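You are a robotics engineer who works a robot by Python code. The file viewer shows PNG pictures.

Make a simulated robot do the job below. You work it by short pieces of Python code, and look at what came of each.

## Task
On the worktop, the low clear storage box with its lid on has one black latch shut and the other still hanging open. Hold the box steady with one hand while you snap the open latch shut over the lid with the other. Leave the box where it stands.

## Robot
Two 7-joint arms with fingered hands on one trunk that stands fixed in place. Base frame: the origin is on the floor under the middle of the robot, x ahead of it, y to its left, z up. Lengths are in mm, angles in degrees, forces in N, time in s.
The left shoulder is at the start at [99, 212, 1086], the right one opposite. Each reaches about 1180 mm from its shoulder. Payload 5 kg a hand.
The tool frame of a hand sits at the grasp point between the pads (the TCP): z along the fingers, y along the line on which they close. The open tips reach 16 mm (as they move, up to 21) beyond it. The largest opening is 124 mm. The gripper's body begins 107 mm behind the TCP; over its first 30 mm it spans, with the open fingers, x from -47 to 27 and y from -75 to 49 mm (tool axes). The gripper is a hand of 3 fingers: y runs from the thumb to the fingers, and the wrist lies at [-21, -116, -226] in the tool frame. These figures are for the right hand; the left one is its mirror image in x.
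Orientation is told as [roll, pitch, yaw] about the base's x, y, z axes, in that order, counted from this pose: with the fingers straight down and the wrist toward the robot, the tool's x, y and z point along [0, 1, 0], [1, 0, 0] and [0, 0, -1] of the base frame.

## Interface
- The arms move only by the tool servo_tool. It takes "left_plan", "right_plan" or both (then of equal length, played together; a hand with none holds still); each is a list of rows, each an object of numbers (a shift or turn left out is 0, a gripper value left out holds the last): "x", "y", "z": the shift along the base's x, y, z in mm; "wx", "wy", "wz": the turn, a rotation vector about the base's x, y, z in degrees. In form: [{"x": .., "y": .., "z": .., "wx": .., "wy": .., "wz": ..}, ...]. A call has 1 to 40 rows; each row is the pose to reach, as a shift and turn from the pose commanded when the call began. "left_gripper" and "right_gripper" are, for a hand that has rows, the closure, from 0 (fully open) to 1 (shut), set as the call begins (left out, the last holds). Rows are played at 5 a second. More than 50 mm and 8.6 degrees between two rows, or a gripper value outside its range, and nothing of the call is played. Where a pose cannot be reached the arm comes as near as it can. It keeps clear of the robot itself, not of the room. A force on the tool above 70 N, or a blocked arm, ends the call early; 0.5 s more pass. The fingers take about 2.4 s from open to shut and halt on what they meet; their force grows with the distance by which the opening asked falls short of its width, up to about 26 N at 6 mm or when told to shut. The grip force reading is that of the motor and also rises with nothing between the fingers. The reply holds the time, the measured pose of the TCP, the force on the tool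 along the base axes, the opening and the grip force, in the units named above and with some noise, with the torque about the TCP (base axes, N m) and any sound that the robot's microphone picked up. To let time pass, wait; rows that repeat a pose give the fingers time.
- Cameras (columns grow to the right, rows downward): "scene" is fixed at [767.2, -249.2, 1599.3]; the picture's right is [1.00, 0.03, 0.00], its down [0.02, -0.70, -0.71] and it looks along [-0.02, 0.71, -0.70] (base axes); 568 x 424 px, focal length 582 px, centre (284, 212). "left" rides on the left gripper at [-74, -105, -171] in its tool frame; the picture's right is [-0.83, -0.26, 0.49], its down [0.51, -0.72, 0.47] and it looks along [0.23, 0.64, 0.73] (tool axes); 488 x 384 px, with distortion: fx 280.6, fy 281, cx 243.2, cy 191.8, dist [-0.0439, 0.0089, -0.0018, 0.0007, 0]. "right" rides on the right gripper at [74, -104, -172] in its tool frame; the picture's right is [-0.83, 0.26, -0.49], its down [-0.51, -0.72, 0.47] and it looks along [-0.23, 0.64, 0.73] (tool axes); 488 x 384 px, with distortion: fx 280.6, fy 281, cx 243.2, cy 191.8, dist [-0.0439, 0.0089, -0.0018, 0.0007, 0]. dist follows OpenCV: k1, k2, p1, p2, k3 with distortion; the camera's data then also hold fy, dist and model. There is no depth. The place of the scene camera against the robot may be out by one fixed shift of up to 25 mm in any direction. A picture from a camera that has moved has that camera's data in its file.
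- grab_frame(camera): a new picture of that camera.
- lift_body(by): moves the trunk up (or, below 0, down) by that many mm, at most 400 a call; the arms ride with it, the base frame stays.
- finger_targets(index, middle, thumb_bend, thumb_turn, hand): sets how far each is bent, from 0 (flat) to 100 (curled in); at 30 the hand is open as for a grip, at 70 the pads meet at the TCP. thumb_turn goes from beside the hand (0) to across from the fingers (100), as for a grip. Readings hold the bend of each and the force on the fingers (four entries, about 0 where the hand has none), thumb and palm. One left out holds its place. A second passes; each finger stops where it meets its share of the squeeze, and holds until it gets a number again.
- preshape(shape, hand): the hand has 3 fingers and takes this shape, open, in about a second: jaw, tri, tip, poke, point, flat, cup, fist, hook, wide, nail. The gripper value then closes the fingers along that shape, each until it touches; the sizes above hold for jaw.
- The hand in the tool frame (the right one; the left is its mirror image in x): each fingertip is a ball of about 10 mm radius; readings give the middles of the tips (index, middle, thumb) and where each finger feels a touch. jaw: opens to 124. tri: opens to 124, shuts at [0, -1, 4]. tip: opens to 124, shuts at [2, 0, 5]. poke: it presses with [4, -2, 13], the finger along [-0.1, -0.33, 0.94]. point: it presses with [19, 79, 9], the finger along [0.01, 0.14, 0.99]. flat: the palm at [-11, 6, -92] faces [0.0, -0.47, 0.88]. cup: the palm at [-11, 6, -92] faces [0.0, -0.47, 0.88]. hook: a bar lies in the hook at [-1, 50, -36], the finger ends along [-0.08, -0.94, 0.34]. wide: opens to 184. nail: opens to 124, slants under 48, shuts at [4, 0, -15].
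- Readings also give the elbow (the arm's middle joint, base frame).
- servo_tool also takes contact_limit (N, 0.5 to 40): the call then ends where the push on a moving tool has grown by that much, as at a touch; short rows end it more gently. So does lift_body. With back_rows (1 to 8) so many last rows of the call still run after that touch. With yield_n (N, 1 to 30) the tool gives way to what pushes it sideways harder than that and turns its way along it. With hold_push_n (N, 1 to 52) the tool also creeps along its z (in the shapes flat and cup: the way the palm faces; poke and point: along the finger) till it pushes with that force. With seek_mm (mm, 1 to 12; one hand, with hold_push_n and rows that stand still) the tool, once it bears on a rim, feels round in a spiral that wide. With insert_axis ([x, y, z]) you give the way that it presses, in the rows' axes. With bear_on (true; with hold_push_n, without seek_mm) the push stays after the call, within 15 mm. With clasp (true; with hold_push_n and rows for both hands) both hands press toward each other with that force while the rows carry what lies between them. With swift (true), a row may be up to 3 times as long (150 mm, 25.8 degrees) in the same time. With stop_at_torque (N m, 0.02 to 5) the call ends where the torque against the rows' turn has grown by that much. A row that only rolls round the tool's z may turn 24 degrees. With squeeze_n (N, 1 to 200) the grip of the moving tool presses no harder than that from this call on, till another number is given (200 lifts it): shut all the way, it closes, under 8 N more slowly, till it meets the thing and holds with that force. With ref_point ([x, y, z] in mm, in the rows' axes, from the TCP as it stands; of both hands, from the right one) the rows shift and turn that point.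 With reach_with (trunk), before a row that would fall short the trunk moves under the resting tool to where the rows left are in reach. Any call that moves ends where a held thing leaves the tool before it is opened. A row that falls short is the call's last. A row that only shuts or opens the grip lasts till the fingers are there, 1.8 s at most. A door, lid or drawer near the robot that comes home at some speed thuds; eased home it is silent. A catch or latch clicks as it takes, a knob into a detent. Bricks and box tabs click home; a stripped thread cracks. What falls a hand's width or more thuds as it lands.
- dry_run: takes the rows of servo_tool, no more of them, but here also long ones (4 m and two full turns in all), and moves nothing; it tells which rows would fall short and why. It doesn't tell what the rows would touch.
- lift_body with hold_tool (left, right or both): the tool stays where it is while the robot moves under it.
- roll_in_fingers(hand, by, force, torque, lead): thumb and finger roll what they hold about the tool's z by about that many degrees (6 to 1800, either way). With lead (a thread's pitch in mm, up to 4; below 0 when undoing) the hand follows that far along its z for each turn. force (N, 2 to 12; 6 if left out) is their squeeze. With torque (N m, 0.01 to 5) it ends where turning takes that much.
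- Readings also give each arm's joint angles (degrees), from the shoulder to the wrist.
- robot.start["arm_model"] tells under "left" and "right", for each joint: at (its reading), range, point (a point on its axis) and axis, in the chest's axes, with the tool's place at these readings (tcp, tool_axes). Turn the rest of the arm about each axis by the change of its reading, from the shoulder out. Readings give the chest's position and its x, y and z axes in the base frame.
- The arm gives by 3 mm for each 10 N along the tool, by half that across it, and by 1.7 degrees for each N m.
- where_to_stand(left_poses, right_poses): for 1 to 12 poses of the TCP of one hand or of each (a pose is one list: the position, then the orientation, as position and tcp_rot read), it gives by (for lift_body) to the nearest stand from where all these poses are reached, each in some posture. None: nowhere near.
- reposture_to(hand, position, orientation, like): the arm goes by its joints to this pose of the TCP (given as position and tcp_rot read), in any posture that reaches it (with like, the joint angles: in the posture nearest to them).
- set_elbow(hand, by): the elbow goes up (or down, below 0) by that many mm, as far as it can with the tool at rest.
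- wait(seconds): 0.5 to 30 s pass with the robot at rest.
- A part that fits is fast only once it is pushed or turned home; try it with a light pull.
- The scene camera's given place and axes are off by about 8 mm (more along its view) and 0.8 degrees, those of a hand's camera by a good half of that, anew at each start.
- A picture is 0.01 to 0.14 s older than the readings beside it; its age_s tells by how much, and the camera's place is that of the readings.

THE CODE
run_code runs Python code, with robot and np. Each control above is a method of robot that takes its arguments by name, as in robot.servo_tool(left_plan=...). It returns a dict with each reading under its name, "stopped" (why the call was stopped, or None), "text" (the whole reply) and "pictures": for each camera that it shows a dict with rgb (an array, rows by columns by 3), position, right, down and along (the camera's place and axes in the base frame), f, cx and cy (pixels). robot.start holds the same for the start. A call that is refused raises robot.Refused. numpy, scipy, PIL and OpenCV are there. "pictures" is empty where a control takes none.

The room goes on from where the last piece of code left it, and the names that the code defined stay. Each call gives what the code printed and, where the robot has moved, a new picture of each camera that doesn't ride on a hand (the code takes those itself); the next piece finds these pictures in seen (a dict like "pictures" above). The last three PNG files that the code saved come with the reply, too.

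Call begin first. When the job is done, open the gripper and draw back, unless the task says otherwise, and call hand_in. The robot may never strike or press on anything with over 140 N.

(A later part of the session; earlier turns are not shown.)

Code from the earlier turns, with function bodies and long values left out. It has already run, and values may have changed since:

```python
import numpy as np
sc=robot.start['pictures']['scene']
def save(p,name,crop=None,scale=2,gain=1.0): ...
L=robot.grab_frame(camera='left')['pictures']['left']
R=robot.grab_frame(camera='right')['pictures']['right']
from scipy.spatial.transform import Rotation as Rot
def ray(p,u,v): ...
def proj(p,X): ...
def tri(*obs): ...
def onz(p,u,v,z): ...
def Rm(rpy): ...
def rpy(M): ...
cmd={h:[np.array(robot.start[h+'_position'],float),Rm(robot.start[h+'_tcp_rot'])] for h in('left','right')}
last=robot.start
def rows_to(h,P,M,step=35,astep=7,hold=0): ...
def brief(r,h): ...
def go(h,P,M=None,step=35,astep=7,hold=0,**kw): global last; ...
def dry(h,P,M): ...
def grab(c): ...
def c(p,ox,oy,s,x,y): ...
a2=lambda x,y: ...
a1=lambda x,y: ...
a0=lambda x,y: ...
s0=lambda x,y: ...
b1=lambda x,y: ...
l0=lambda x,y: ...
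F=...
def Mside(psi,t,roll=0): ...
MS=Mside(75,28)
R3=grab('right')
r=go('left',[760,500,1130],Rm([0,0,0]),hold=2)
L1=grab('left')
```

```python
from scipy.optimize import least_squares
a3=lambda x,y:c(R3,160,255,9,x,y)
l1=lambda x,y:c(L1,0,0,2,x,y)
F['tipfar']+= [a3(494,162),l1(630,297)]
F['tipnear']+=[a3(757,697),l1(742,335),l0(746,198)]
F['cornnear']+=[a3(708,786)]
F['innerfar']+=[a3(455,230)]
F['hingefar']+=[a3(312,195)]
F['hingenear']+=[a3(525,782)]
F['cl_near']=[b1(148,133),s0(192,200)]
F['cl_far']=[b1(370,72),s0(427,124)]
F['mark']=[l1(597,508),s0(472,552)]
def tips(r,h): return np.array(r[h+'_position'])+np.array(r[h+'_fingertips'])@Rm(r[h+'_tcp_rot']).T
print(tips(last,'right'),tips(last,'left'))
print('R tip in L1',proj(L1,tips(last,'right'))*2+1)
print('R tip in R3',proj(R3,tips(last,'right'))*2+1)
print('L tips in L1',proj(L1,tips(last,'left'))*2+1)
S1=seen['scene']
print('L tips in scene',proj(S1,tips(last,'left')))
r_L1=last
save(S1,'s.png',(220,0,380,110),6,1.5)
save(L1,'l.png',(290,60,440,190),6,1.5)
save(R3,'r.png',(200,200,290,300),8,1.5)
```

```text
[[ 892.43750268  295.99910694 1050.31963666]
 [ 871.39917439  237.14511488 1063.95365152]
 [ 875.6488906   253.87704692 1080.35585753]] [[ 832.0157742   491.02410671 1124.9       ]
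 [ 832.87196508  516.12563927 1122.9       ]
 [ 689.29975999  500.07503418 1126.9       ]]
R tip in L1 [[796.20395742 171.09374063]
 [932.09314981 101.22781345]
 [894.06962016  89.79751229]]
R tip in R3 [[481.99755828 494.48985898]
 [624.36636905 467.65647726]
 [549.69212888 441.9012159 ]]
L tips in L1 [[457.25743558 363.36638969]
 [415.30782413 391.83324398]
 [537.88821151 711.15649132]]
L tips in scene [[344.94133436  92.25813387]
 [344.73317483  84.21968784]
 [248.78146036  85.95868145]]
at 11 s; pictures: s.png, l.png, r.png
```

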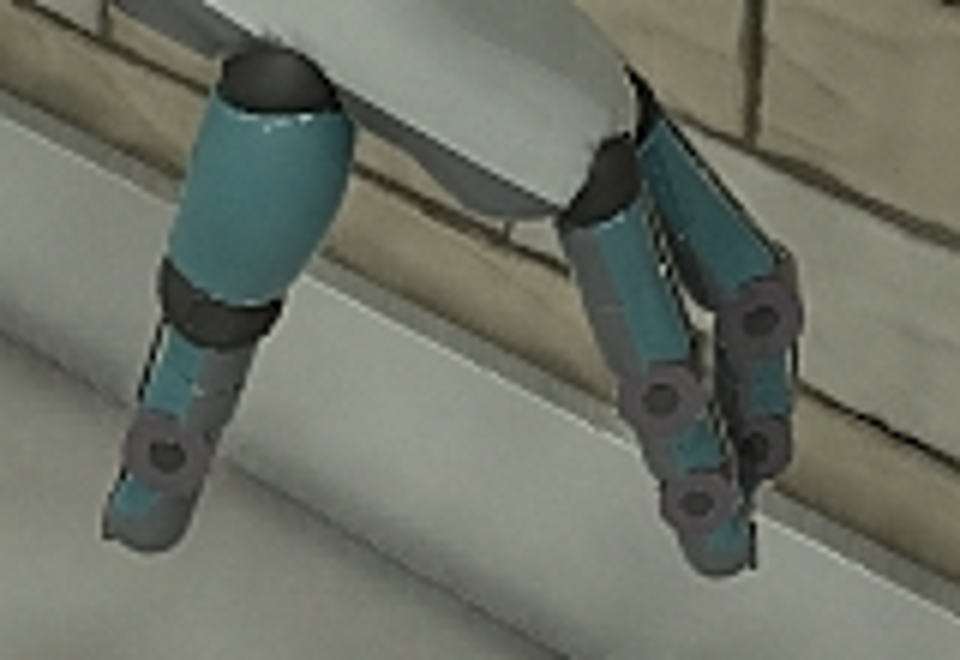

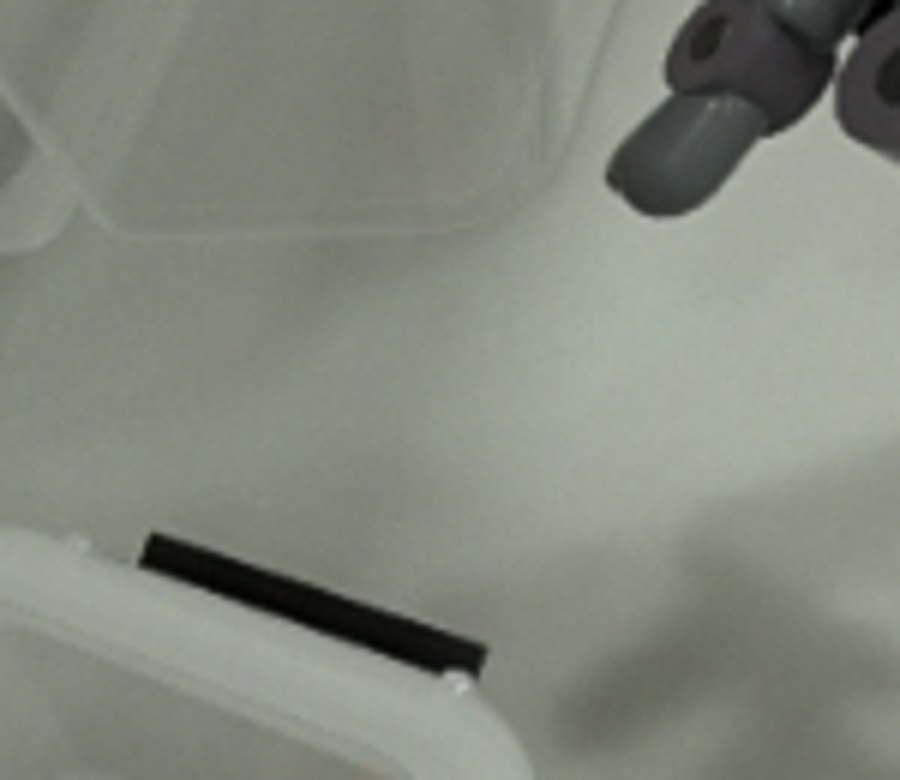

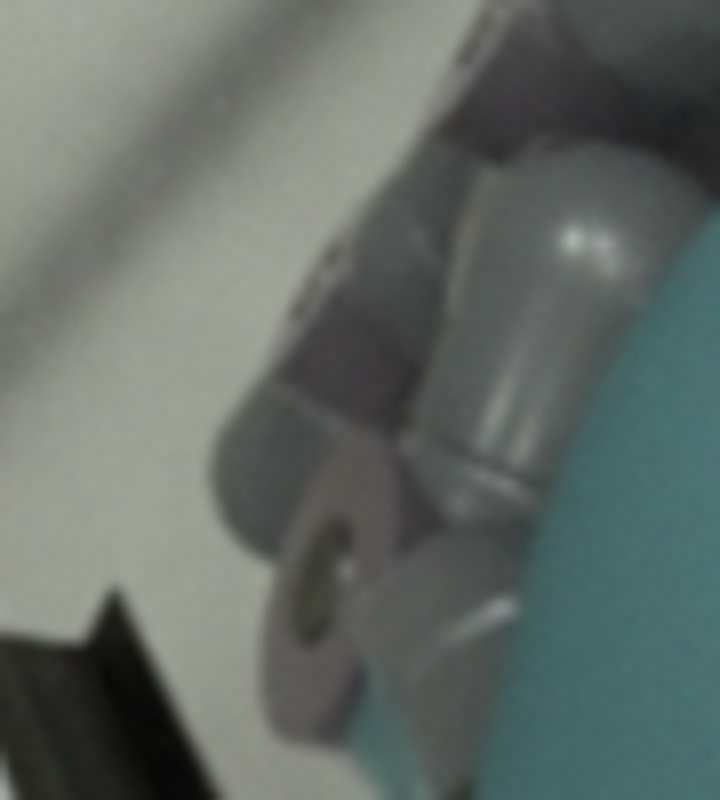

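```python
def camname(p): return 'S' if 'dist' not in p else ('L' if any(p is q for q in Ls) else 'R')
Ls=[L,L1]
def adj(p,q):
    B=np.stack([p['right'],p['down'],p['along']],1)
    B2=B@Rot.from_rotvec(np.radians(q[3:])).as_matrix()
    o=dict(p);o['position']=np.array(p['position'])+B@q[:3];o['right'],o['down'],o['along']=B2.T;return o
F['tipfar'][-1]=c(L1,290,60,6,153,532);F['tipnear'][-2]=c(L1,290,60,6,488,647)
tl=tips(r_L1,'left');tr=tips(r_L1,'right');tr0=tips(robot.start,'right')
known=[(tr[0],c(L1,290,60,6,665,172),2),(tr[0],c(R3,200,200,8,299,477),3),
(tl[0],l1(463,372),2),(tl[1],l1(420,396),2),(tl[2],c(S1,220,0,6,150,515),1.5),(tl[0],c(S1,220,0,6,715,542),1.5),
(tr0[0],c(R,0,0,2,513,377),2),(tr0[1],c(R,0,0,2,557,402),2)]
names=list(F)
def BA():
    x0=np.r_[np.zeros(18),np.concatenate([tri(*F[k])[0] for k in names])]
    def res(x):
        q={'S':x[:6],'L':x[6:12],'R':x[12:18]};o=[]
        o+=list(x[:3]/14)+list(x[3:6]/.6)+list(x[6:9]/3.5)+list(x[9:12]/.4)+list(x[12:15]/3.5)+list(x[15:18]/.4)
        for i,k in enumerate(names):
            X=x[18+3*i:21+3*i]
            for p,u,v in F[k]: o+=list((proj(adj(p,q[camname(p)]),X)[0]-[u,v])/0.8)
        for X,(p,u,v),s in known: o+=list((proj(adj(p,q[camname(p)]),X)[0]-[u,v])/s)
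        return np.array(o)
    s=least_squares(res,x0,loss='soft_l1');return s
s=BA();x=s.x
Q={'S':x[:6],'L':x[6:12],'R':x[12:18]}
print({k:v.round(2) for k,v in Q.items()});P={k:x[18+3*i:21+3*i] for i,k in enumerate(names)}
for k in names: print(k,P[k].round(1))
print(s.fun[18:].round(1))
```

```text
{'S': array([  4.19,   1.13, -16.64,  -0.38,   0.04,   0.71]), 'L': array([-2.4 , -2.64,  0.25, -0.03,  0.05,  0.07]), 'R': array([ 1.94, -2.82,  4.95,  0.71,  0.02, -0.42])}
tipfar [973.  398.9 944.7]
tipnear [888.8 350.5 944.1]
cornnear [882.4 360.3 938.4]
innerfar [967.2 407.4 939.5]
hingefar [964.1 419.7 958.8]
hingenear [876.2 369.2 961.5]
cl_near [752.7 578.6 983.1]
cl_far [839.  638.4 975.4]
mark [855.5 508.  879.7]
[ 0.4  0.9  0.  -0.6  0.3  0.4 -0.2 -0.3 -0.5  0.1 -0.1  0.1 -0.1  0.
 -0.5 -0.7  0.2 -0.3 -0.1  0.   0.3 -0.2  0.   0.   0.5  0.2  0.7  0.1
 -0.8 -0.6 -0.  -0.2  0.2  1.1 -0.1  0.2  0.1  0.1 -0.4 -0.8  0.4 -0.2
 -0.1  0.3  0.1  0.1  0.7  1.2  0.2 -0.4  0.2  0.1 -1.   0.8  0.9  0.7
 -0.5 -0.4 -0.9  1.9 -0.2 -0.7 -0.2 -0.6  0.1 -0.3 -0.   0.5 -0.   0.
 -0.  -0.  -0.  -0.  -0.   0.  -0.4 -0.5  0.1 -1.2 -0.3 -0.8 -0.   0.3
  0.1 -0.8  0.4 -0.5 -0.  -0.4 -0.1  0.1]
at 11 s; pictures: none, as the robot has not moved
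```

```python
th=np.radians(29.9);V=np.array([np.cos(th),np.sin(th),0]);U=np.array([np.sin(th),-np.cos(th),0]);Z=np.array([0,0,1.])
def uvz(X): return np.array([np.dot(X,U),np.dot(X,V),X[2]]).round(1)
def W(u,v,z): return u*U+v*V+z*Z
scA=adj(sc,Q['S'])
for x_,y_ in [(180,250),(490,152),(822,470),(490,600),(112,265),(902,475),(490,680),(480,110)]:
    print(uvz(onz(scA,*s0(x_,y_)[1:],977)))
print('9L rim',uvz(tri(c(adj(R3,Q['R']),0,0,2,392,265),c(adj(L1,Q['L']),0,0,2,510,78))[0]))
r=go('left',[852,508,1030],Rm([0,0,0]),step=20,hold=4,left_gripper=0.5)
print(r['left_width'],r['left_fingertips'],[uvz(t) for t in tips(r,'left')])
L2=grab('left');save(L2,'l.png',gain=1.3)
```

```text
[-111.1  927.6  977. ]
[-107.1 1055.   977. ]
[  91.8 1053.9  977. ]
[ 90.4 927.3 977. ]
[-115.2  902.7  977. ]
[ 106.2 1075.   977. ]
[119.2 908.5 977. ]
[-131.2 1066.1  977. ]
9L rim [ 242.8 1199.2 1058.9]
left stop: None pos [852.5, 506.5, 1030.3] rot [0.0, 0.0, 0.0] F [-0.6, -0.5, 0.3] T [0.02, 0.04, 0.04] ff [0.0, 0.1, 0.0, 0.0, 0.1, 0.2] elbow [295.4, 607.7, 1266.3]
61.4 [[-8.4, 39.7, 5.6], [14.5, 40.6, 5.3], [0.1, -42.1, 3.1]] [array([  12.9, 1021.7, 1024.7]), array([  -6.5, 1033.9, 1025. ]), array([ -35.2,  955.1, 1027.2])]
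at 13 s; pictures: scene, l.png
```

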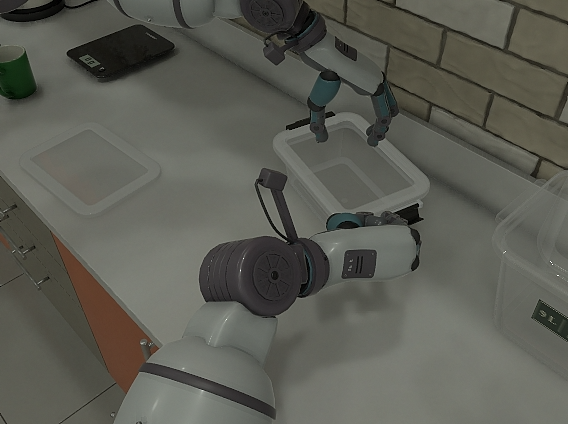

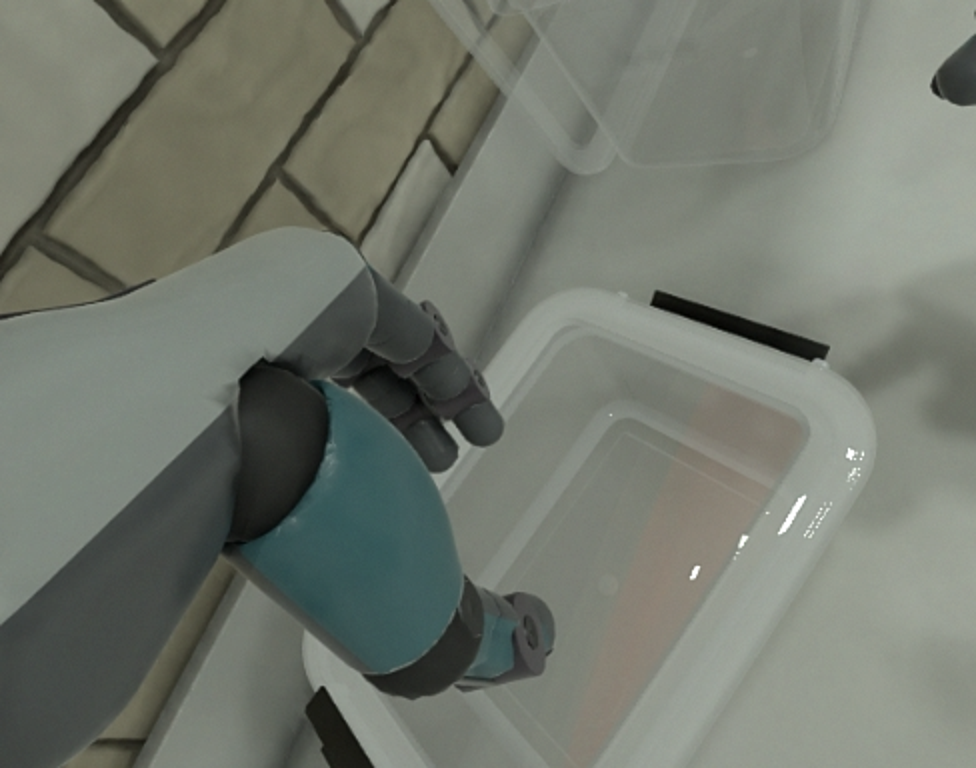

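```python
save(L2,'l2.png',(130,310,230,384),9,1.5)
M=Rm([0,-1.5,0])
r=go('left',[851,506,1000],M,step=15)
r=go('left',[851,506,972],M,step=3,contact_limit=4)
print(r['left_fingertips'],[uvz(t) for t in tips(r,'left')]);print(r['text'])
```

```text
left stop: None pos [849.0, 505.4, 1000.4] rot [0.2, -1.7, 0.2] F [0.1, 0.2, 0.4] T [0.01, 0.01, 0.03] ff [0.0, 0.0, 0.0, 0.1, 0.1, 0.0] elbow [293.9, 618.7, 1257.4]
left stop: stopped in row 5 (left hand): the force on the tool changed by as much as was asked; the commanded pose now lies on the row's line, as far along as the tool got pos [851.0, 504.7, 992.9] rot [0.1, -1.6, 0.2] F [-0.1, -0.6, 0.6] T [-0.01, 0.0, -0.01] ff [0.0, 0.0, 0.1, 0.0, 0.6, 0.1] elbow [294.6, 618.6, 1253.4]
[[-8.4, 39.7, 5.6], [14.5, 40.6, 5.3], [0.1, -42.1, 3.1]] [array([  13.7, 1019.8,  988.4]), array([  -5.7, 1031.9,  988.8]), array([-34.2, 952.9, 988.6])]
clock: 15.9
left_position: [851.0, 504.7, 992.9]
left_tcp_rot: [0.1, -1.6, 0.2]
left_ft_force: [-0.1, -0.6, 0.6]
left_wrist_torque: [-0.01, 0.0, -0.01]
left_width: 61.4
left_finger_force: 0.1
left_shape: jaw
left_bend: [50.0, 50.0, 50.0, 100.0]
left_finger forces: [0.0, 0.0, 0.1, 0.0, 0.6, 0.1]
left_fingertips: [[-8.4, 39.7, 5.6], [14.5, 40.6, 5.3], [0.1, -42.1, 3.1]]
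left_touch: [-, -, [-5.4, -46.5, 16.5]]
left_joint angles: [-8.8, 119.5, 40.2, 87.3, 97.0, -46.6, 22.6]
left_elbow: [294.6, 618.6, 1253.4]
right_position: [889.6, 290.2, 1049.5]
right_tcp_rot: [61.9, -0.3, -15.2]
right_ft_force: [-0.4, -0.5, -0.9]
right_wrist_torque: [0.0, -0.04, 0.03]
right_width: 0.0
right_finger_force: 0.2
right_shape: poke
right_bend: [71.0, 93.0, 100.0, 100.0]
right_finger forces: [0.0, 0.0, 0.0, 0.1, 0.0, 0.0]
right_fingertips: [[3.9, 0.9, 4.3], [-13.4, -3.9, -57.1], [9.2, -4.1, -49.6]]
right_joint angles: [111.3, 10.5, -65.4, 88.7, -148.8, 56.5, -64.7]
right_elbow: [564.5, -269.2, 988.7]
left joints allow a turn about the tool's z of: [120.0, -140.0]
trunk travel left (down, up): [-282.0, 282.0]
chest position: [81.2, 0.3, 1103.7]
chest axes: [[0.8108, 0.0, -0.5853], [0.0, 1.0, 0.0001], [0.5853, -0.0001, 0.8108]]
stopped in row 5 (left hand): the force on the tool changed by as much as was asked; the commanded pose now lies on the row's line, as far along as the tool got
at 16 s; pictures: scene, l2.png
```

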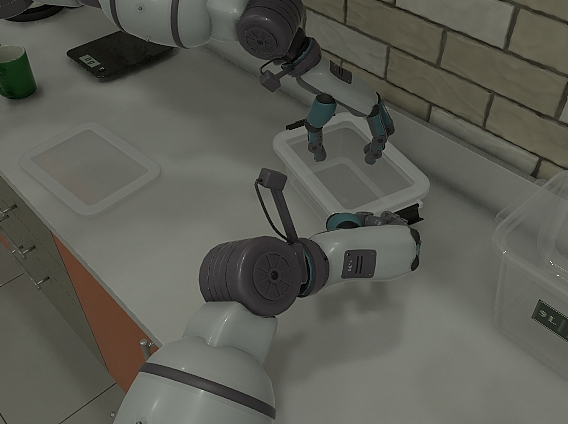

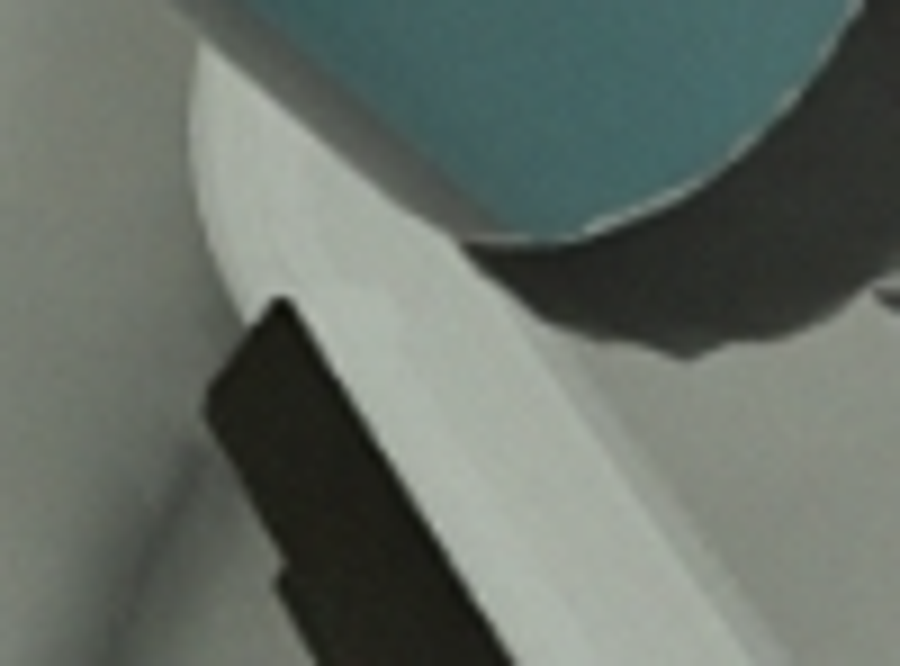

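```python
r=robot.servo_tool(left_plan=[{'x':0}]*10,hold_push_n=20,bear_on=True);last=r
brief(r,'left');print(r['text'])
L3=grab('left');save(L3,'l.png',gain=1.3)
```

```text
left stop: None pos [849.6, 504.9, 991.8] rot [-0.1, -0.6, -0.3] F [1.1, 2.6, 20.9] T [-0.02, 0.94, -0.11] ff [0.1, 0.1, 0.1, 0.0, 20.9, 0.0] elbow [300.9, 615.4, 1256.0]
clock: 18.1
left_position: [849.6, 504.9, 991.8]
left_tcp_rot: [-0.1, -0.6, -0.3]
left_ft_force: [1.1, 2.6, 20.9]
left_mean force: [0.61, 1.41, 16.94]
left_still pressing with: 20
left_wrist_torque: [-0.02, 0.94, -0.11]
left_width: 61.7
left_finger_force: 0.0
left_shape: jaw
left_bend: [50.0, 50.0, 50.0, 100.0]
left_finger forces: [0.1, 0.1, 0.1, 0.0, 20.9, 0.0]
left_fingertips: [[-8.4, 39.7, 5.6], [14.5, 40.6, 5.3], [0.7, -42.0, 3.4]]
left_touch: [-, -, [-4.4, -46.9, 15.7]]
left_joint angles: [-9.6, 120.1, 40.6, 86.3, 98.6, -47.2, 21.3]
left_elbow: [300.9, 615.4, 1256.0]
right_position: [888.7, 290.0, 1051.3]
right_tcp_rot: [61.9, -0.4, -15.2]
right_ft_force: [0.0, 0.3, -0.3]
right_mean force: [0.02, -0.07, 0.07]
right_wrist_torque: [0.01, 0.0, -0.02]
right_width: 0.0
right_finger_force: 0.1
right_shape: poke
right_bend: [71.0, 93.0, 100.0, 100.0]
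right_finger forces: [0.0, 0.1, 0.0, 0.1, 0.1, 0.0]
right_fingertips: [[3.9, 0.9, 4.3], [-13.4, -3.9, -57.1], [9.2, -4.1, -49.6]]
right_joint angles: [111.3, 10.5, -65.4, 88.7, -148.8, 56.5, -64.7]
right_elbow: [564.5, -269.2, 988.7]
left joints allow a turn about the tool's z of: [120.0, -140.0]
trunk travel left (down, up): [-282.0, 282.0]
chest position: [79.3, -0.9, 1104.2]
chest axes: [[0.8118, 0.0005, -0.584], [0.0, 1.0, 0.0009], [0.584, -0.0007, 0.8118]]
at 18 s; pictures: scene, l.png
```

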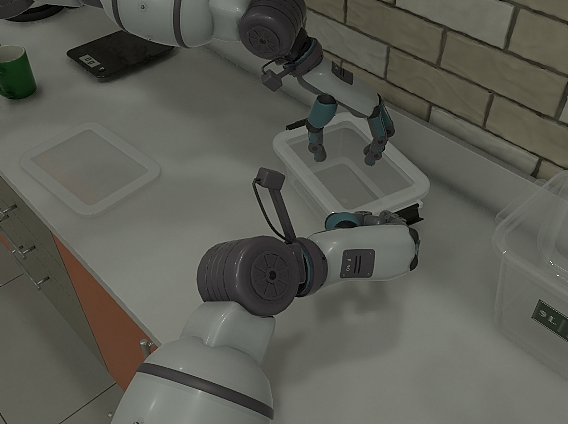

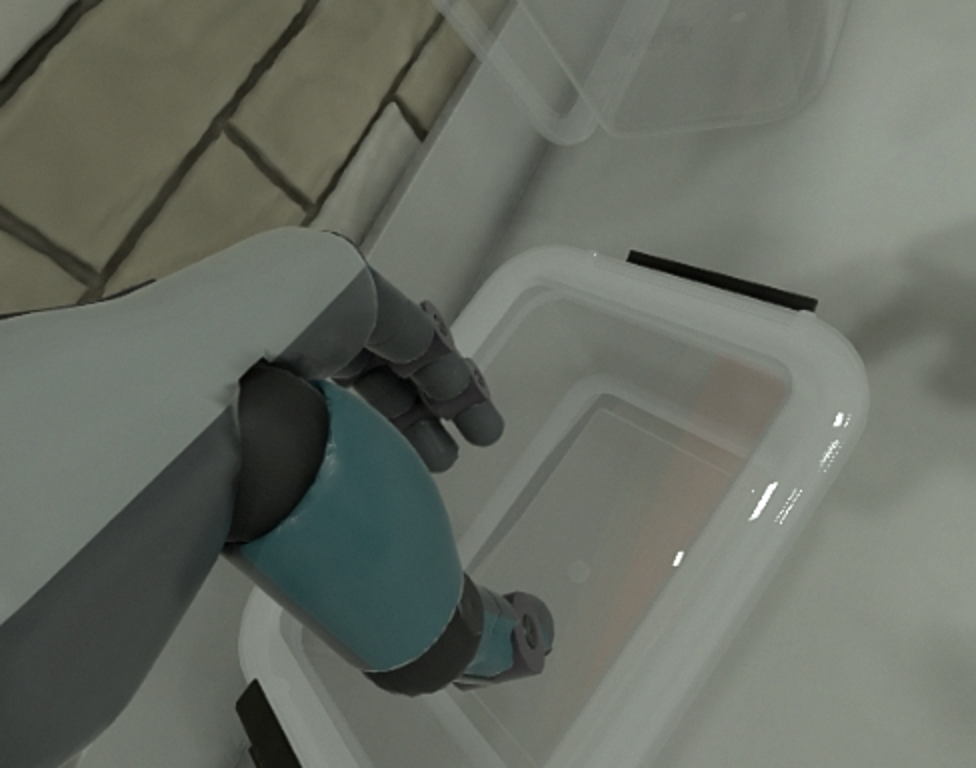

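```python
r=robot.servo_tool(left_plan=[{'wy':2.2*min(1,(i+1)/4)} for i in range(12)],hold_push_n=22,bear_on=True);last=r
brief(r,'left');print(r.get('left_touch'),r.get('left_still pressing with'))
cmd['left']=[np.array(r['left_position']),Rm(r['left_tcp_rot'])]
```

```text
left stop: None pos [851.0, 503.5, 991.6] rot [-0.3, -0.3, -0.3] F [-2.1, 0.4, 21.0] T [-0.13, -0.25, 0.0] ff [10.3, 4.3, 0.1, 0.0, 6.5, 0.1] elbow [302.1, 614.5, 1254.3]
[[-13.2, 42.3, 15.9], [12.2, 38.3, 15.4], [-6.0, -47.3, 15.7]] 22
at 21 s; pictures: scene
```

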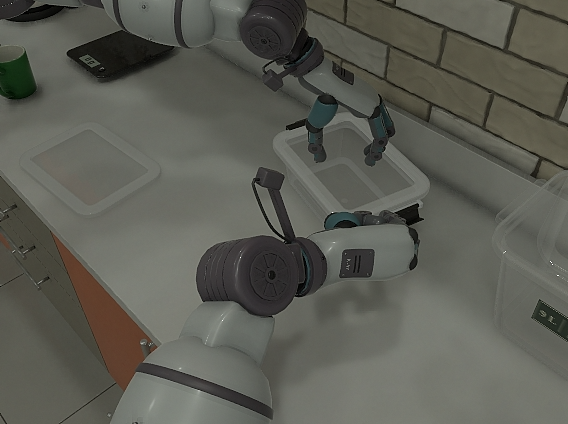

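```python
R3a=adj(R3,Q['R']);L1a=adj(L1,Q['L'])
X,e=tri(c(R3a,0,0,2,565,285),c(L1a,0,0,2,765,25),(scA,494,240));print('9L near rim corner',uvz(X),e)
X,e=tri(c(L1a,0,0,2,760,190),(scA,497,325));print('9L near bottom corner',uvz(X),e)
MP=Mside(88,15,60);print(rpy(MP))
B=np.array([3.9,0.9,4.3])
def tcp(u,v,z,M=None): return W(u,v,z)-(MP if M is None else M)@B
def off(p,M): return uvz(M@(np.array(p,float)-B))
print('f',uvz(MP@np.array([-.1,-.33,.94])*100))
for n,p in dict(cam=[74,-104,-172],wrist=[-21,-116,-226],b1=[-47,49,-107],b2=[27,49,-137],midDIP=[-14,0,-35],thIP=[10,-22,-35]).items(): print(n,off(p,MP))
dry('right',tcp(165,940,1040),MP)
dry('right',tcp(115,970,922),MP)
```

```text
9L near rim corner [ 294.6 1002.7 1059. ] [7.0, 6.1, 6.1]
9L near bottom corner [ 323.2 1044.7  877.6] [3.7, 3.7]
[ 61.81321457  56.7740578  -26.14610845]
f [-95.6  29.8  -1.6]
cam [121.3 -65.8 167.2]
wrist [ 127.1 -173.3  145.4]
b1 [ 95.4 -83.  -36. ]
b2 [145.8 -38.8   7.5]
midDIP [ 25.6 -34.7   2.3]
thIP [ 23.9 -22.2  32.3]
every row is in reach
right fingertips at the last pose, as now bent (base frame): [[897.0, 325.0, 1039.0], [878.0, 266.0, 1051.0], [897.0, 275.0, 1060.0]]
every row is in reach
right fingertips at the last pose, as now bent (base frame): [[898.0, 384.0, 921.0], [879.0, 324.0, 933.0], [898.0, 333.0, 942.0]]
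at 21 s; pictures: scene
```

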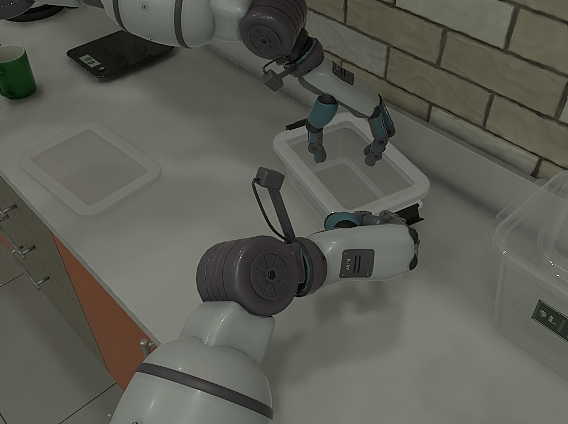

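```python
def st(r):
    t=tips(r,'right');Fr=np.array(r['right_ft_force']);Fl=np.array(r['left_ft_force'])
    print('ball',uvz(t[0]),'Fr',uvz(Fr),'ff',r['right_finger forces'],'touch',r.get('right_touch'),'| L',uvz(np.array(r['left_position'])),'Fl',uvz(Fl),r.get('left_still pressing with'),r['left_finger forces'])
r=go('right',tcp(150,925,1030),MP,step=25,astep=6,hold=1);st(r);print(r['right_joint angles'])
r=robot.finger_targets(thumb_bend=35,thumb_turn=0,hand='right');last=r;st(r);print(r['right_fingertips'],r['right_bend'],r['right_shape'])
R4=grab('right');save(R4,'r.png',gain=1.2)
L4=grab('left');save(L4,'l.png',gain=1.3)
```

```text
right stop: None pos [875.1, 327.2, 1029.6] rot [61.5, 56.4, -26.4] F [0.1, -0.1, -0.8] T [-0.01, 0.01, -0.01] ff [0.0, 0.0, 0.0, 0.1, 0.0, 0.1] elbow [564.4, -185.9, 977.7]
ball [ 150.8  927.3 1029.6] Fr [ 0.1  0.  -0.8] ff [0.0, 0.0, 0.0, 0.1, 0.0, 0.1] touch None | L [-11.  989.5 992.9] Fl [-0.4  0.3 21.6] 22 [2.9, 7.4, 0.0, 0.0, 11.0, 0.1]
[109.4, 0.6, -52.5, 73.2, -117.7, 74.0, -46.7]
ball [ 150.8  927.3 1029.6] Fr [ 1.   0.3 -0.2] ff [0.0, 0.1, 0.0, 0.0, 0.1, 0.1] touch None | L [-10.9 989.4 992.7] Fl [-0.4 -0.2 21.5] 22 [7.7, 6.9, 0.0, 0.1, 6.7, 0.1]
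[[3.9, 0.9, 4.3], [-13.4, -3.9, -57.1], [32.8, -17.7, -20.5]] [71.0, 93.0, 50.0, 79.0] fingers
at 26 s; pictures: scene, r.png, l.png
```

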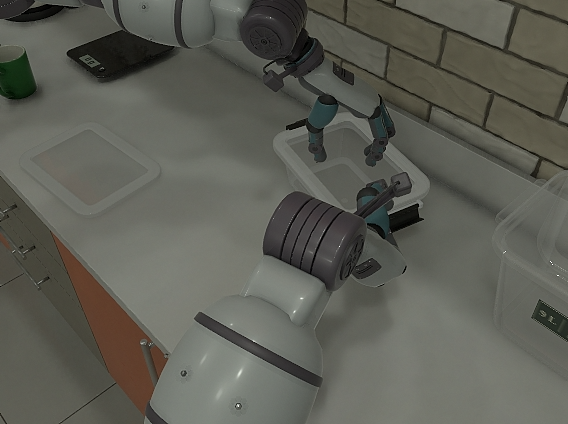

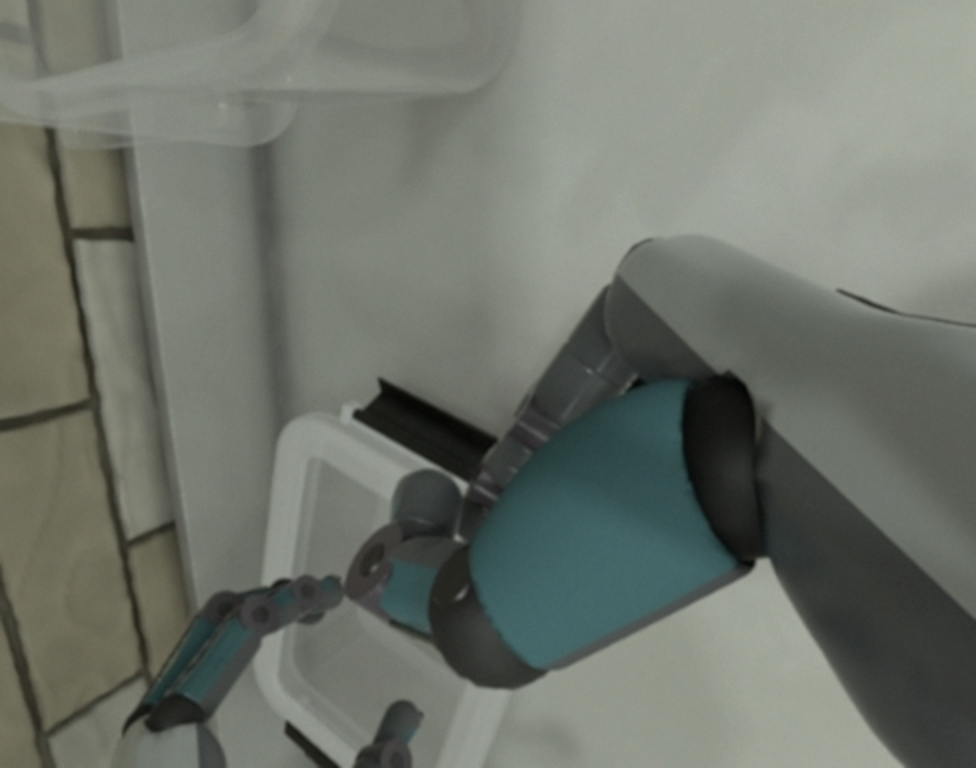

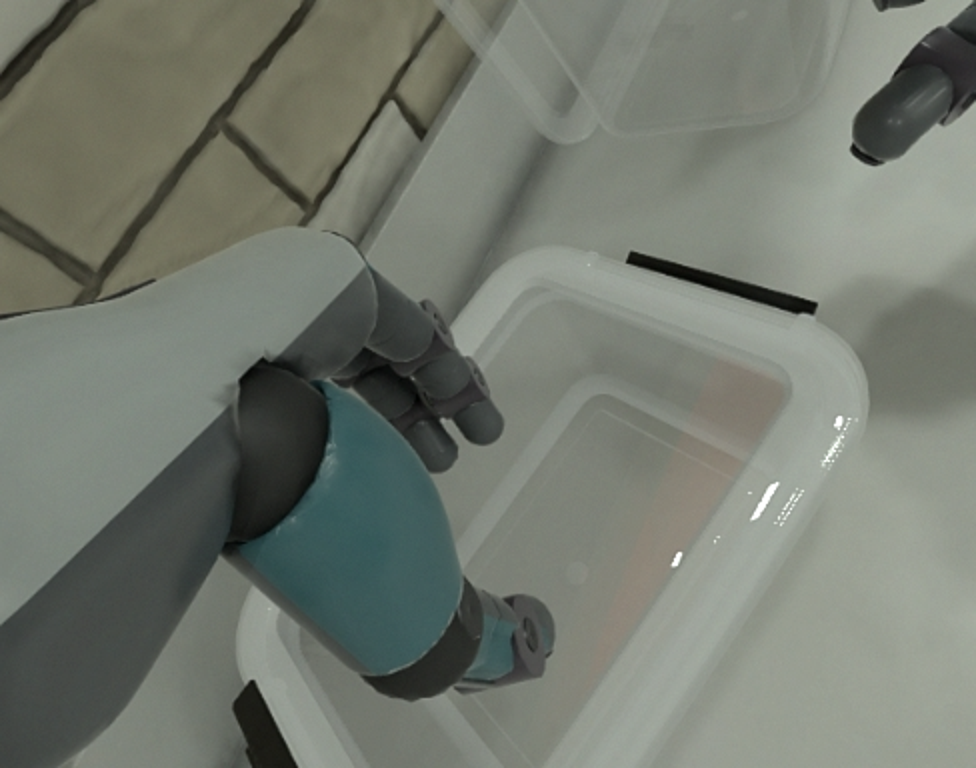

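```python
r=robot.wait(seconds=2);last=r;st(r);print(r['right_fingertips'],r['right_bend'],r['right_shape'],[off(p,MP) for p in r['right_fingertips']])
R4=grab('right');save(R4,'r.png',gain=1.2)
```

```text
ball [ 152.2  927.7 1029.9] Fr [0.4 0.  0.3] ff [0.0, 0.0, 0.0, 0.0, 0.1, 0.0] touch None | L [-10.9 989.5 992.7] Fl [ 0.2 -0.6 21.4] 22 [5.6, 7.8, 0.1, 0.0, 8.1, 0.1]
[[4.9, 1.5, 3.3], [-13.4, -3.9, -57.1], [75.8, -63.6, -14.7]] [71.0, 93.0, 33.0, 60.0] fingers [array([1.4, 0.5, 0.2]), array([ 42.2, -46.7,  11.6]), array([11.3, 28.3, 93.6])]
at 28 s; pictures: scene, r.png
```

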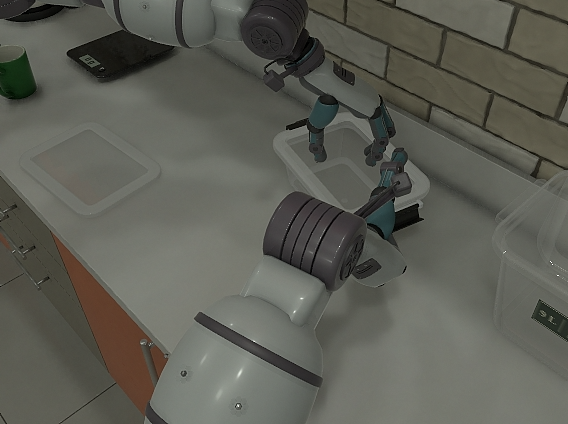

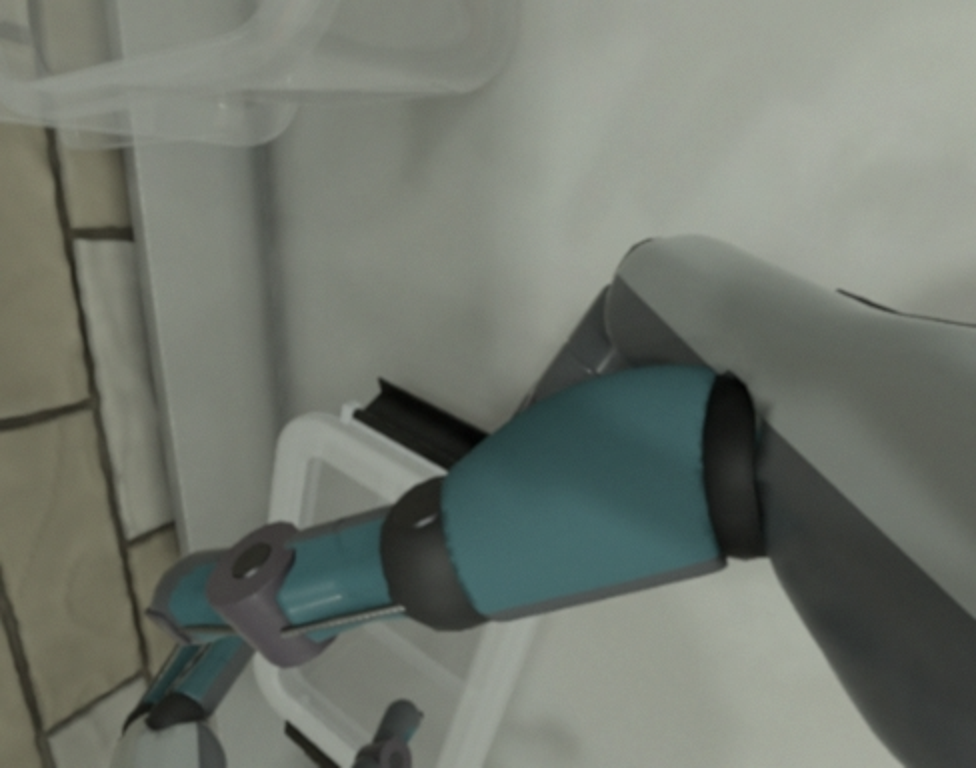

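```python
r=robot.finger_targets(thumb_bend=3,thumb_turn=100,hand='right')
r=robot.wait(seconds=1.5);last=r;st(r);print(r['right_fingertips'],r['right_bend'],r['right_shape'],[off(p,MP) for p in r['right_fingertips']])
R4=grab('right');save(R4,'r.png',gain=1.2)
```

```text
ball [ 152.2  927.7 1029.8] Fr [-0.4 -0.  -0.2] ff [0.1, 0.0, 0.1, 0.0, 0.0, 0.0] touch None | L [-10.8 989.3 992.8] Fl [ 0.5 -2.3 20.4] 22 [5.7, 8.8, 0.0, 0.0, 6.5, 0.0]
[[4.9, 1.5, 3.3], [-13.4, -3.9, -57.1], [2.3, -91.8, -5.6]] [71.0, 93.0, 11.0, 94.0] fingers [array([1.4, 0.5, 0.2]), array([ 42.2, -46.7,  11.6]), array([-34.6, -34.7,  79.3])]
at 30 s; pictures: scene, r.png
```

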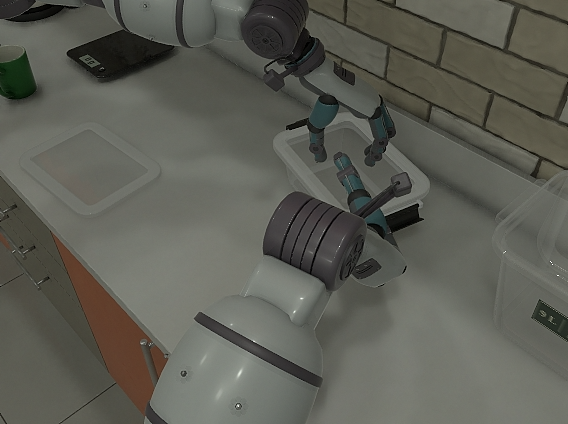

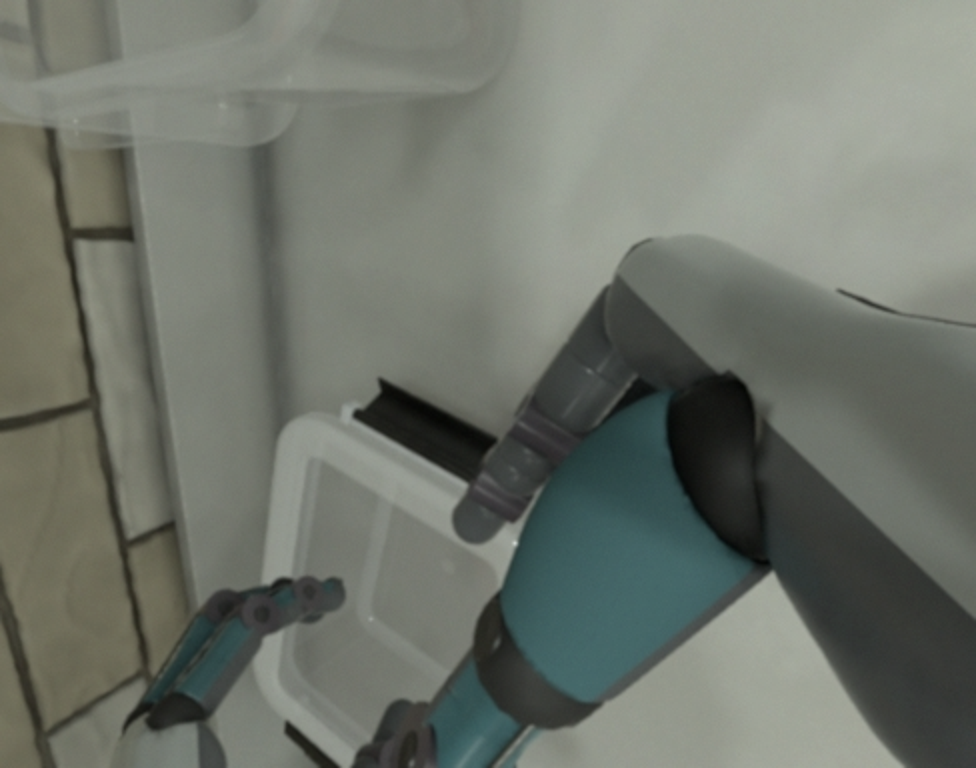

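```python
B=np.array([4.9,1.5,3.3])
print('pred tipfar',proj(adj(R4,Q['R']),np.array([P['tipfar'],P['hingefar'],tips(last,'right')[0]]))*2+1)
r=go('right',tcp(168,962,1000),MP,step=15);st(r)
r=go('right',tcp(168,962,924),MP,step=6,contact_limit=4);st(r)
r=robot.wait(seconds=0.5);last=r;st(r)
R5=grab('right');save(R5,'r.png',gain=1.2)
L5=grab('left');save(L5,'l.png',(290,60,488,220),5,1.4)
```

```text
pred tipfar [[378.56459825 376.75457119]
 [352.42078813 415.13579464]
 [470.24208082 512.78857855]]
right stop: None pos [911.7, 331.1, 998.5] rot [61.4, 56.3, -26.4] F [0.6, 0.0, -0.5] T [0.02, -0.03, -0.01] ff [0.0, 0.0, 0.1, 0.1, 0.1, 0.0] elbow [563.4, -171.1, 980.0]
ball [164.8 961.3 999.5] Fr [ 0.3  0.5 -0.5] ff [0.0, 0.0, 0.1, 0.1, 0.1, 0.0] touch None | L [-11.  989.  992.6] Fl [-1.1 -2.  21.1] 22 [7.6, 5.2, 0.1, 0.1, 8.2, 0.1]
right stop: None pos [914.0, 331.3, 923.1] rot [61.4, 56.3, -26.6] F [-1.3, -0.2, 1.8] T [-0.09, 0.01, -0.03] ff [0.0, 2.0, 0.1, 0.0, 0.1, 0.1] elbow [550.9, -175.9, 937.4]
ball [165.8 963.4 924.1] Fr [-0.5 -1.2  1.8] ff [0.0, 2.0, 0.1, 0.0, 0.1, 0.1] touch [None, [-21.9, 49.4, -33.2], None] | L [-10.8 989.9 992.5] Fl [ 0.2  1.2 20.3] 22 [2.5, 10.7, 0.1, 0.1, 7.3, 0.0]
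ball [165.8 963.5 924. ] Fr [-0.1 -0.4  2.3] ff [0.0, 2.1, 0.1, 0.2, 0.0, 0.0] touch [None, [-22.0, 48.4, -32.4], None] | L [-10.9 989.8 992.8] Fl [ 0.7  0.9 20.4] 22 [1.1, 9.7, 0.0, 0.1, 10.3, 0.0]
at 36 s; pictures: scene, r.png, l.png
```

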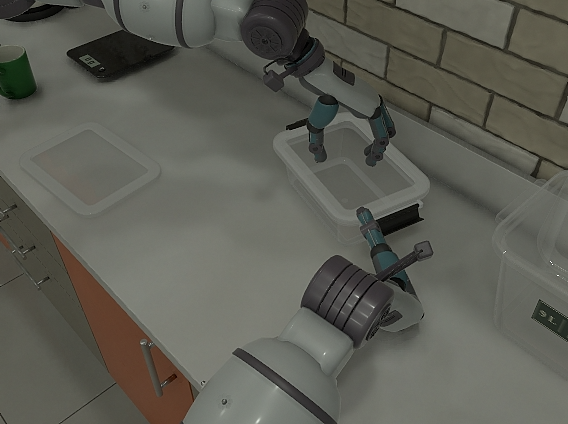

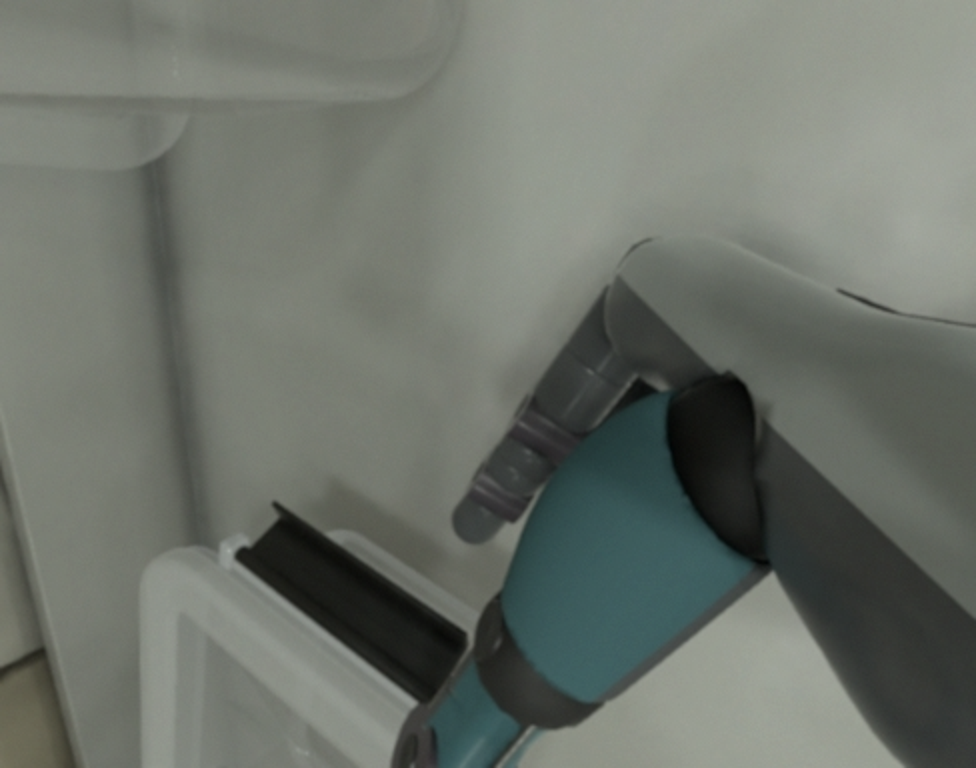

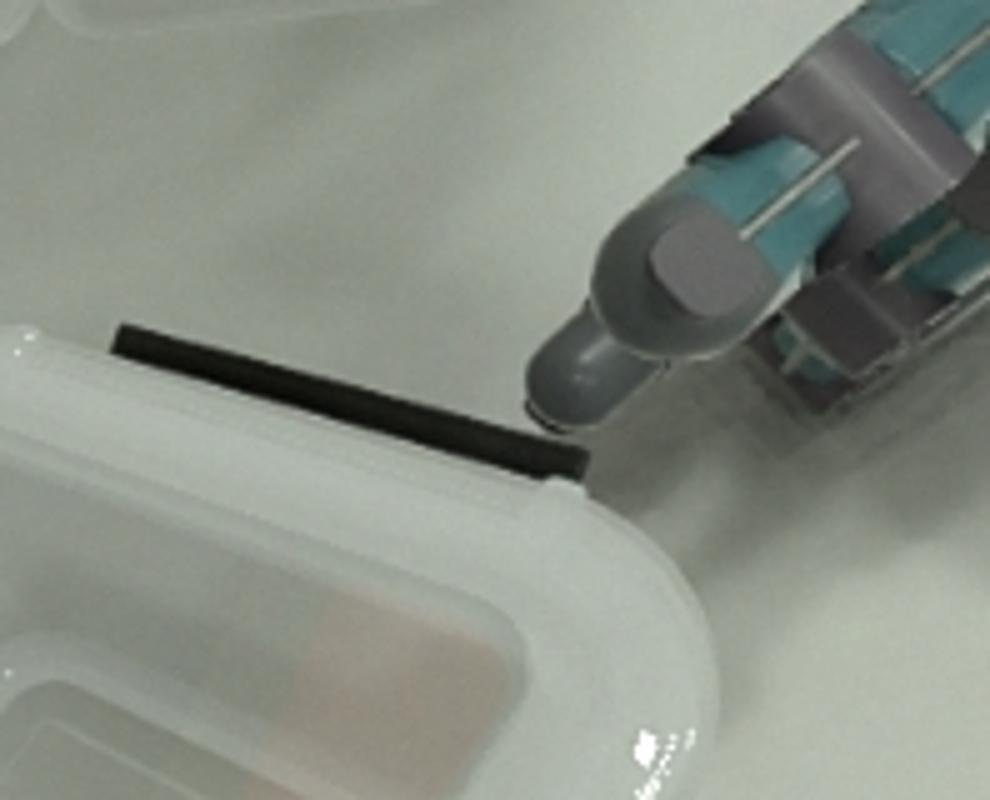

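```python
r5=last
Ls+= [L5]
F['tipfar']+=[c(R4,0,0,2,380,376),c(R5,0,0,2,274,500),c(L5,290,60,5,120,322)]
F['tipnear']+=[c(L5,290,60,5,591,450)]
F['hingefar']+=[c(R4,0,0,2,353,416),c(R5,0,0,2,235,555)]
known+=[(tips(r5,'right')[0],c(L5,290,60,5,575,380),1),(tips(r5,'right')[0],c(R5,0,0,2,476,519),1)]
s=BA();x=s.x;Q={'S':x[:6],'L':x[6:12],'R':x[12:18]}
print({k:v.round(2) for k,v in Q.items()});P={k:x[18+3*i:21+3*i] for i,k in enumerate(names)}
for k in names: print(k,uvz(P[k]))
print(s.fun[18:].round(1))
r=go('right',tcp(168,965,927),MP,step=6,hold=1);st(r)
save(R5,'r.png',(100,230,270,384),6,1.8)
```

```text
{'S': array([  4.67,   1.85, -15.57,  -0.33,   0.02,   0.65]), 'L': array([-3.67, -3.16,  2.7 , -0.03,  0.29, -0.05]), 'R': array([ 2.68, -2.69,  6.05,  0.74, -0.1 , -0.36])}
tipfar [ 139.5 1041.8  945.5]
tipnear [139.5 945.3 944.5]
cornnear [127.9 944.6 938.8]
innerfar [ 129.2 1041.4  939.9]
hingefar [ 117.3 1044.   960.2]
hingenear [117.1 943.6 961.9]
cl_near [-124.7  940.1  984.5]
cl_far [-133.9 1044.6  976.5]
mark [-12.8 994.4 881.2]
[ 0.7  0.8  0.2 -0.7  0.1  0.4 -0.4 -0.3 -0.7  0.2  0.2  0.1 -1.3  0.7
  0.3 -0.6  0.3  0.1 -0.   0.1 -0.2 -0.7  0.2 -0.4 -0.   0.1  0.3 -0.1
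  0.5  0.3  0.3 -0.  -0.2 -0.1  0.8  0.2 -0.5 -0.6 -0.1 -0.2  0.3  1.1
 -0.2  0.4  0.2  0.1 -0.2 -0.9  0.2 -0.2 -0.1  0.4  0.1  0.2  1.2  0.9
  0.5 -0.6  0.   0.  -1.3  0.8 -0.9 -0.1  0.9  0.   1.   0.8 -0.3 -0.4
 -1.   1.8 -0.1 -0.6 -0.3 -0.4  0.  -0.3 -0.   0.5 -0.   0.  -0.  -0.
  0.1  0.1  0.1 -0.1  0.1 -0.4 -0.  -1.1 -0.2 -0.5 -0.1  0.6  0.1 -1.
  0.3 -0.5 -0.1 -0.5 -0.1  0.  -1.6 -0.4 -0.2 -0.4]
right stop: None pos [914.7, 331.8, 926.4] rot [61.3, 56.4, -26.5] F [-0.2, -0.8, 0.1] T [0.0, -0.01, 0.0] ff [0.0, 0.0, 0.0, 0.0, 0.1, 0.1] elbow [550.2, -173.6, 940.1]
ball [165.7 964.2 927.4] Fr [ 0.6 -0.6  0.1] ff [0.0, 0.0, 0.0, 0.0, 0.1, 0.1] touch None | L [-11.  989.6 993.1] Fl [ 0.   0.  21.6] 22 [10.0, 2.8, 0.0, 0.0, 9.2, 0.0]
at 36 s; pictures: scene, r.png
```

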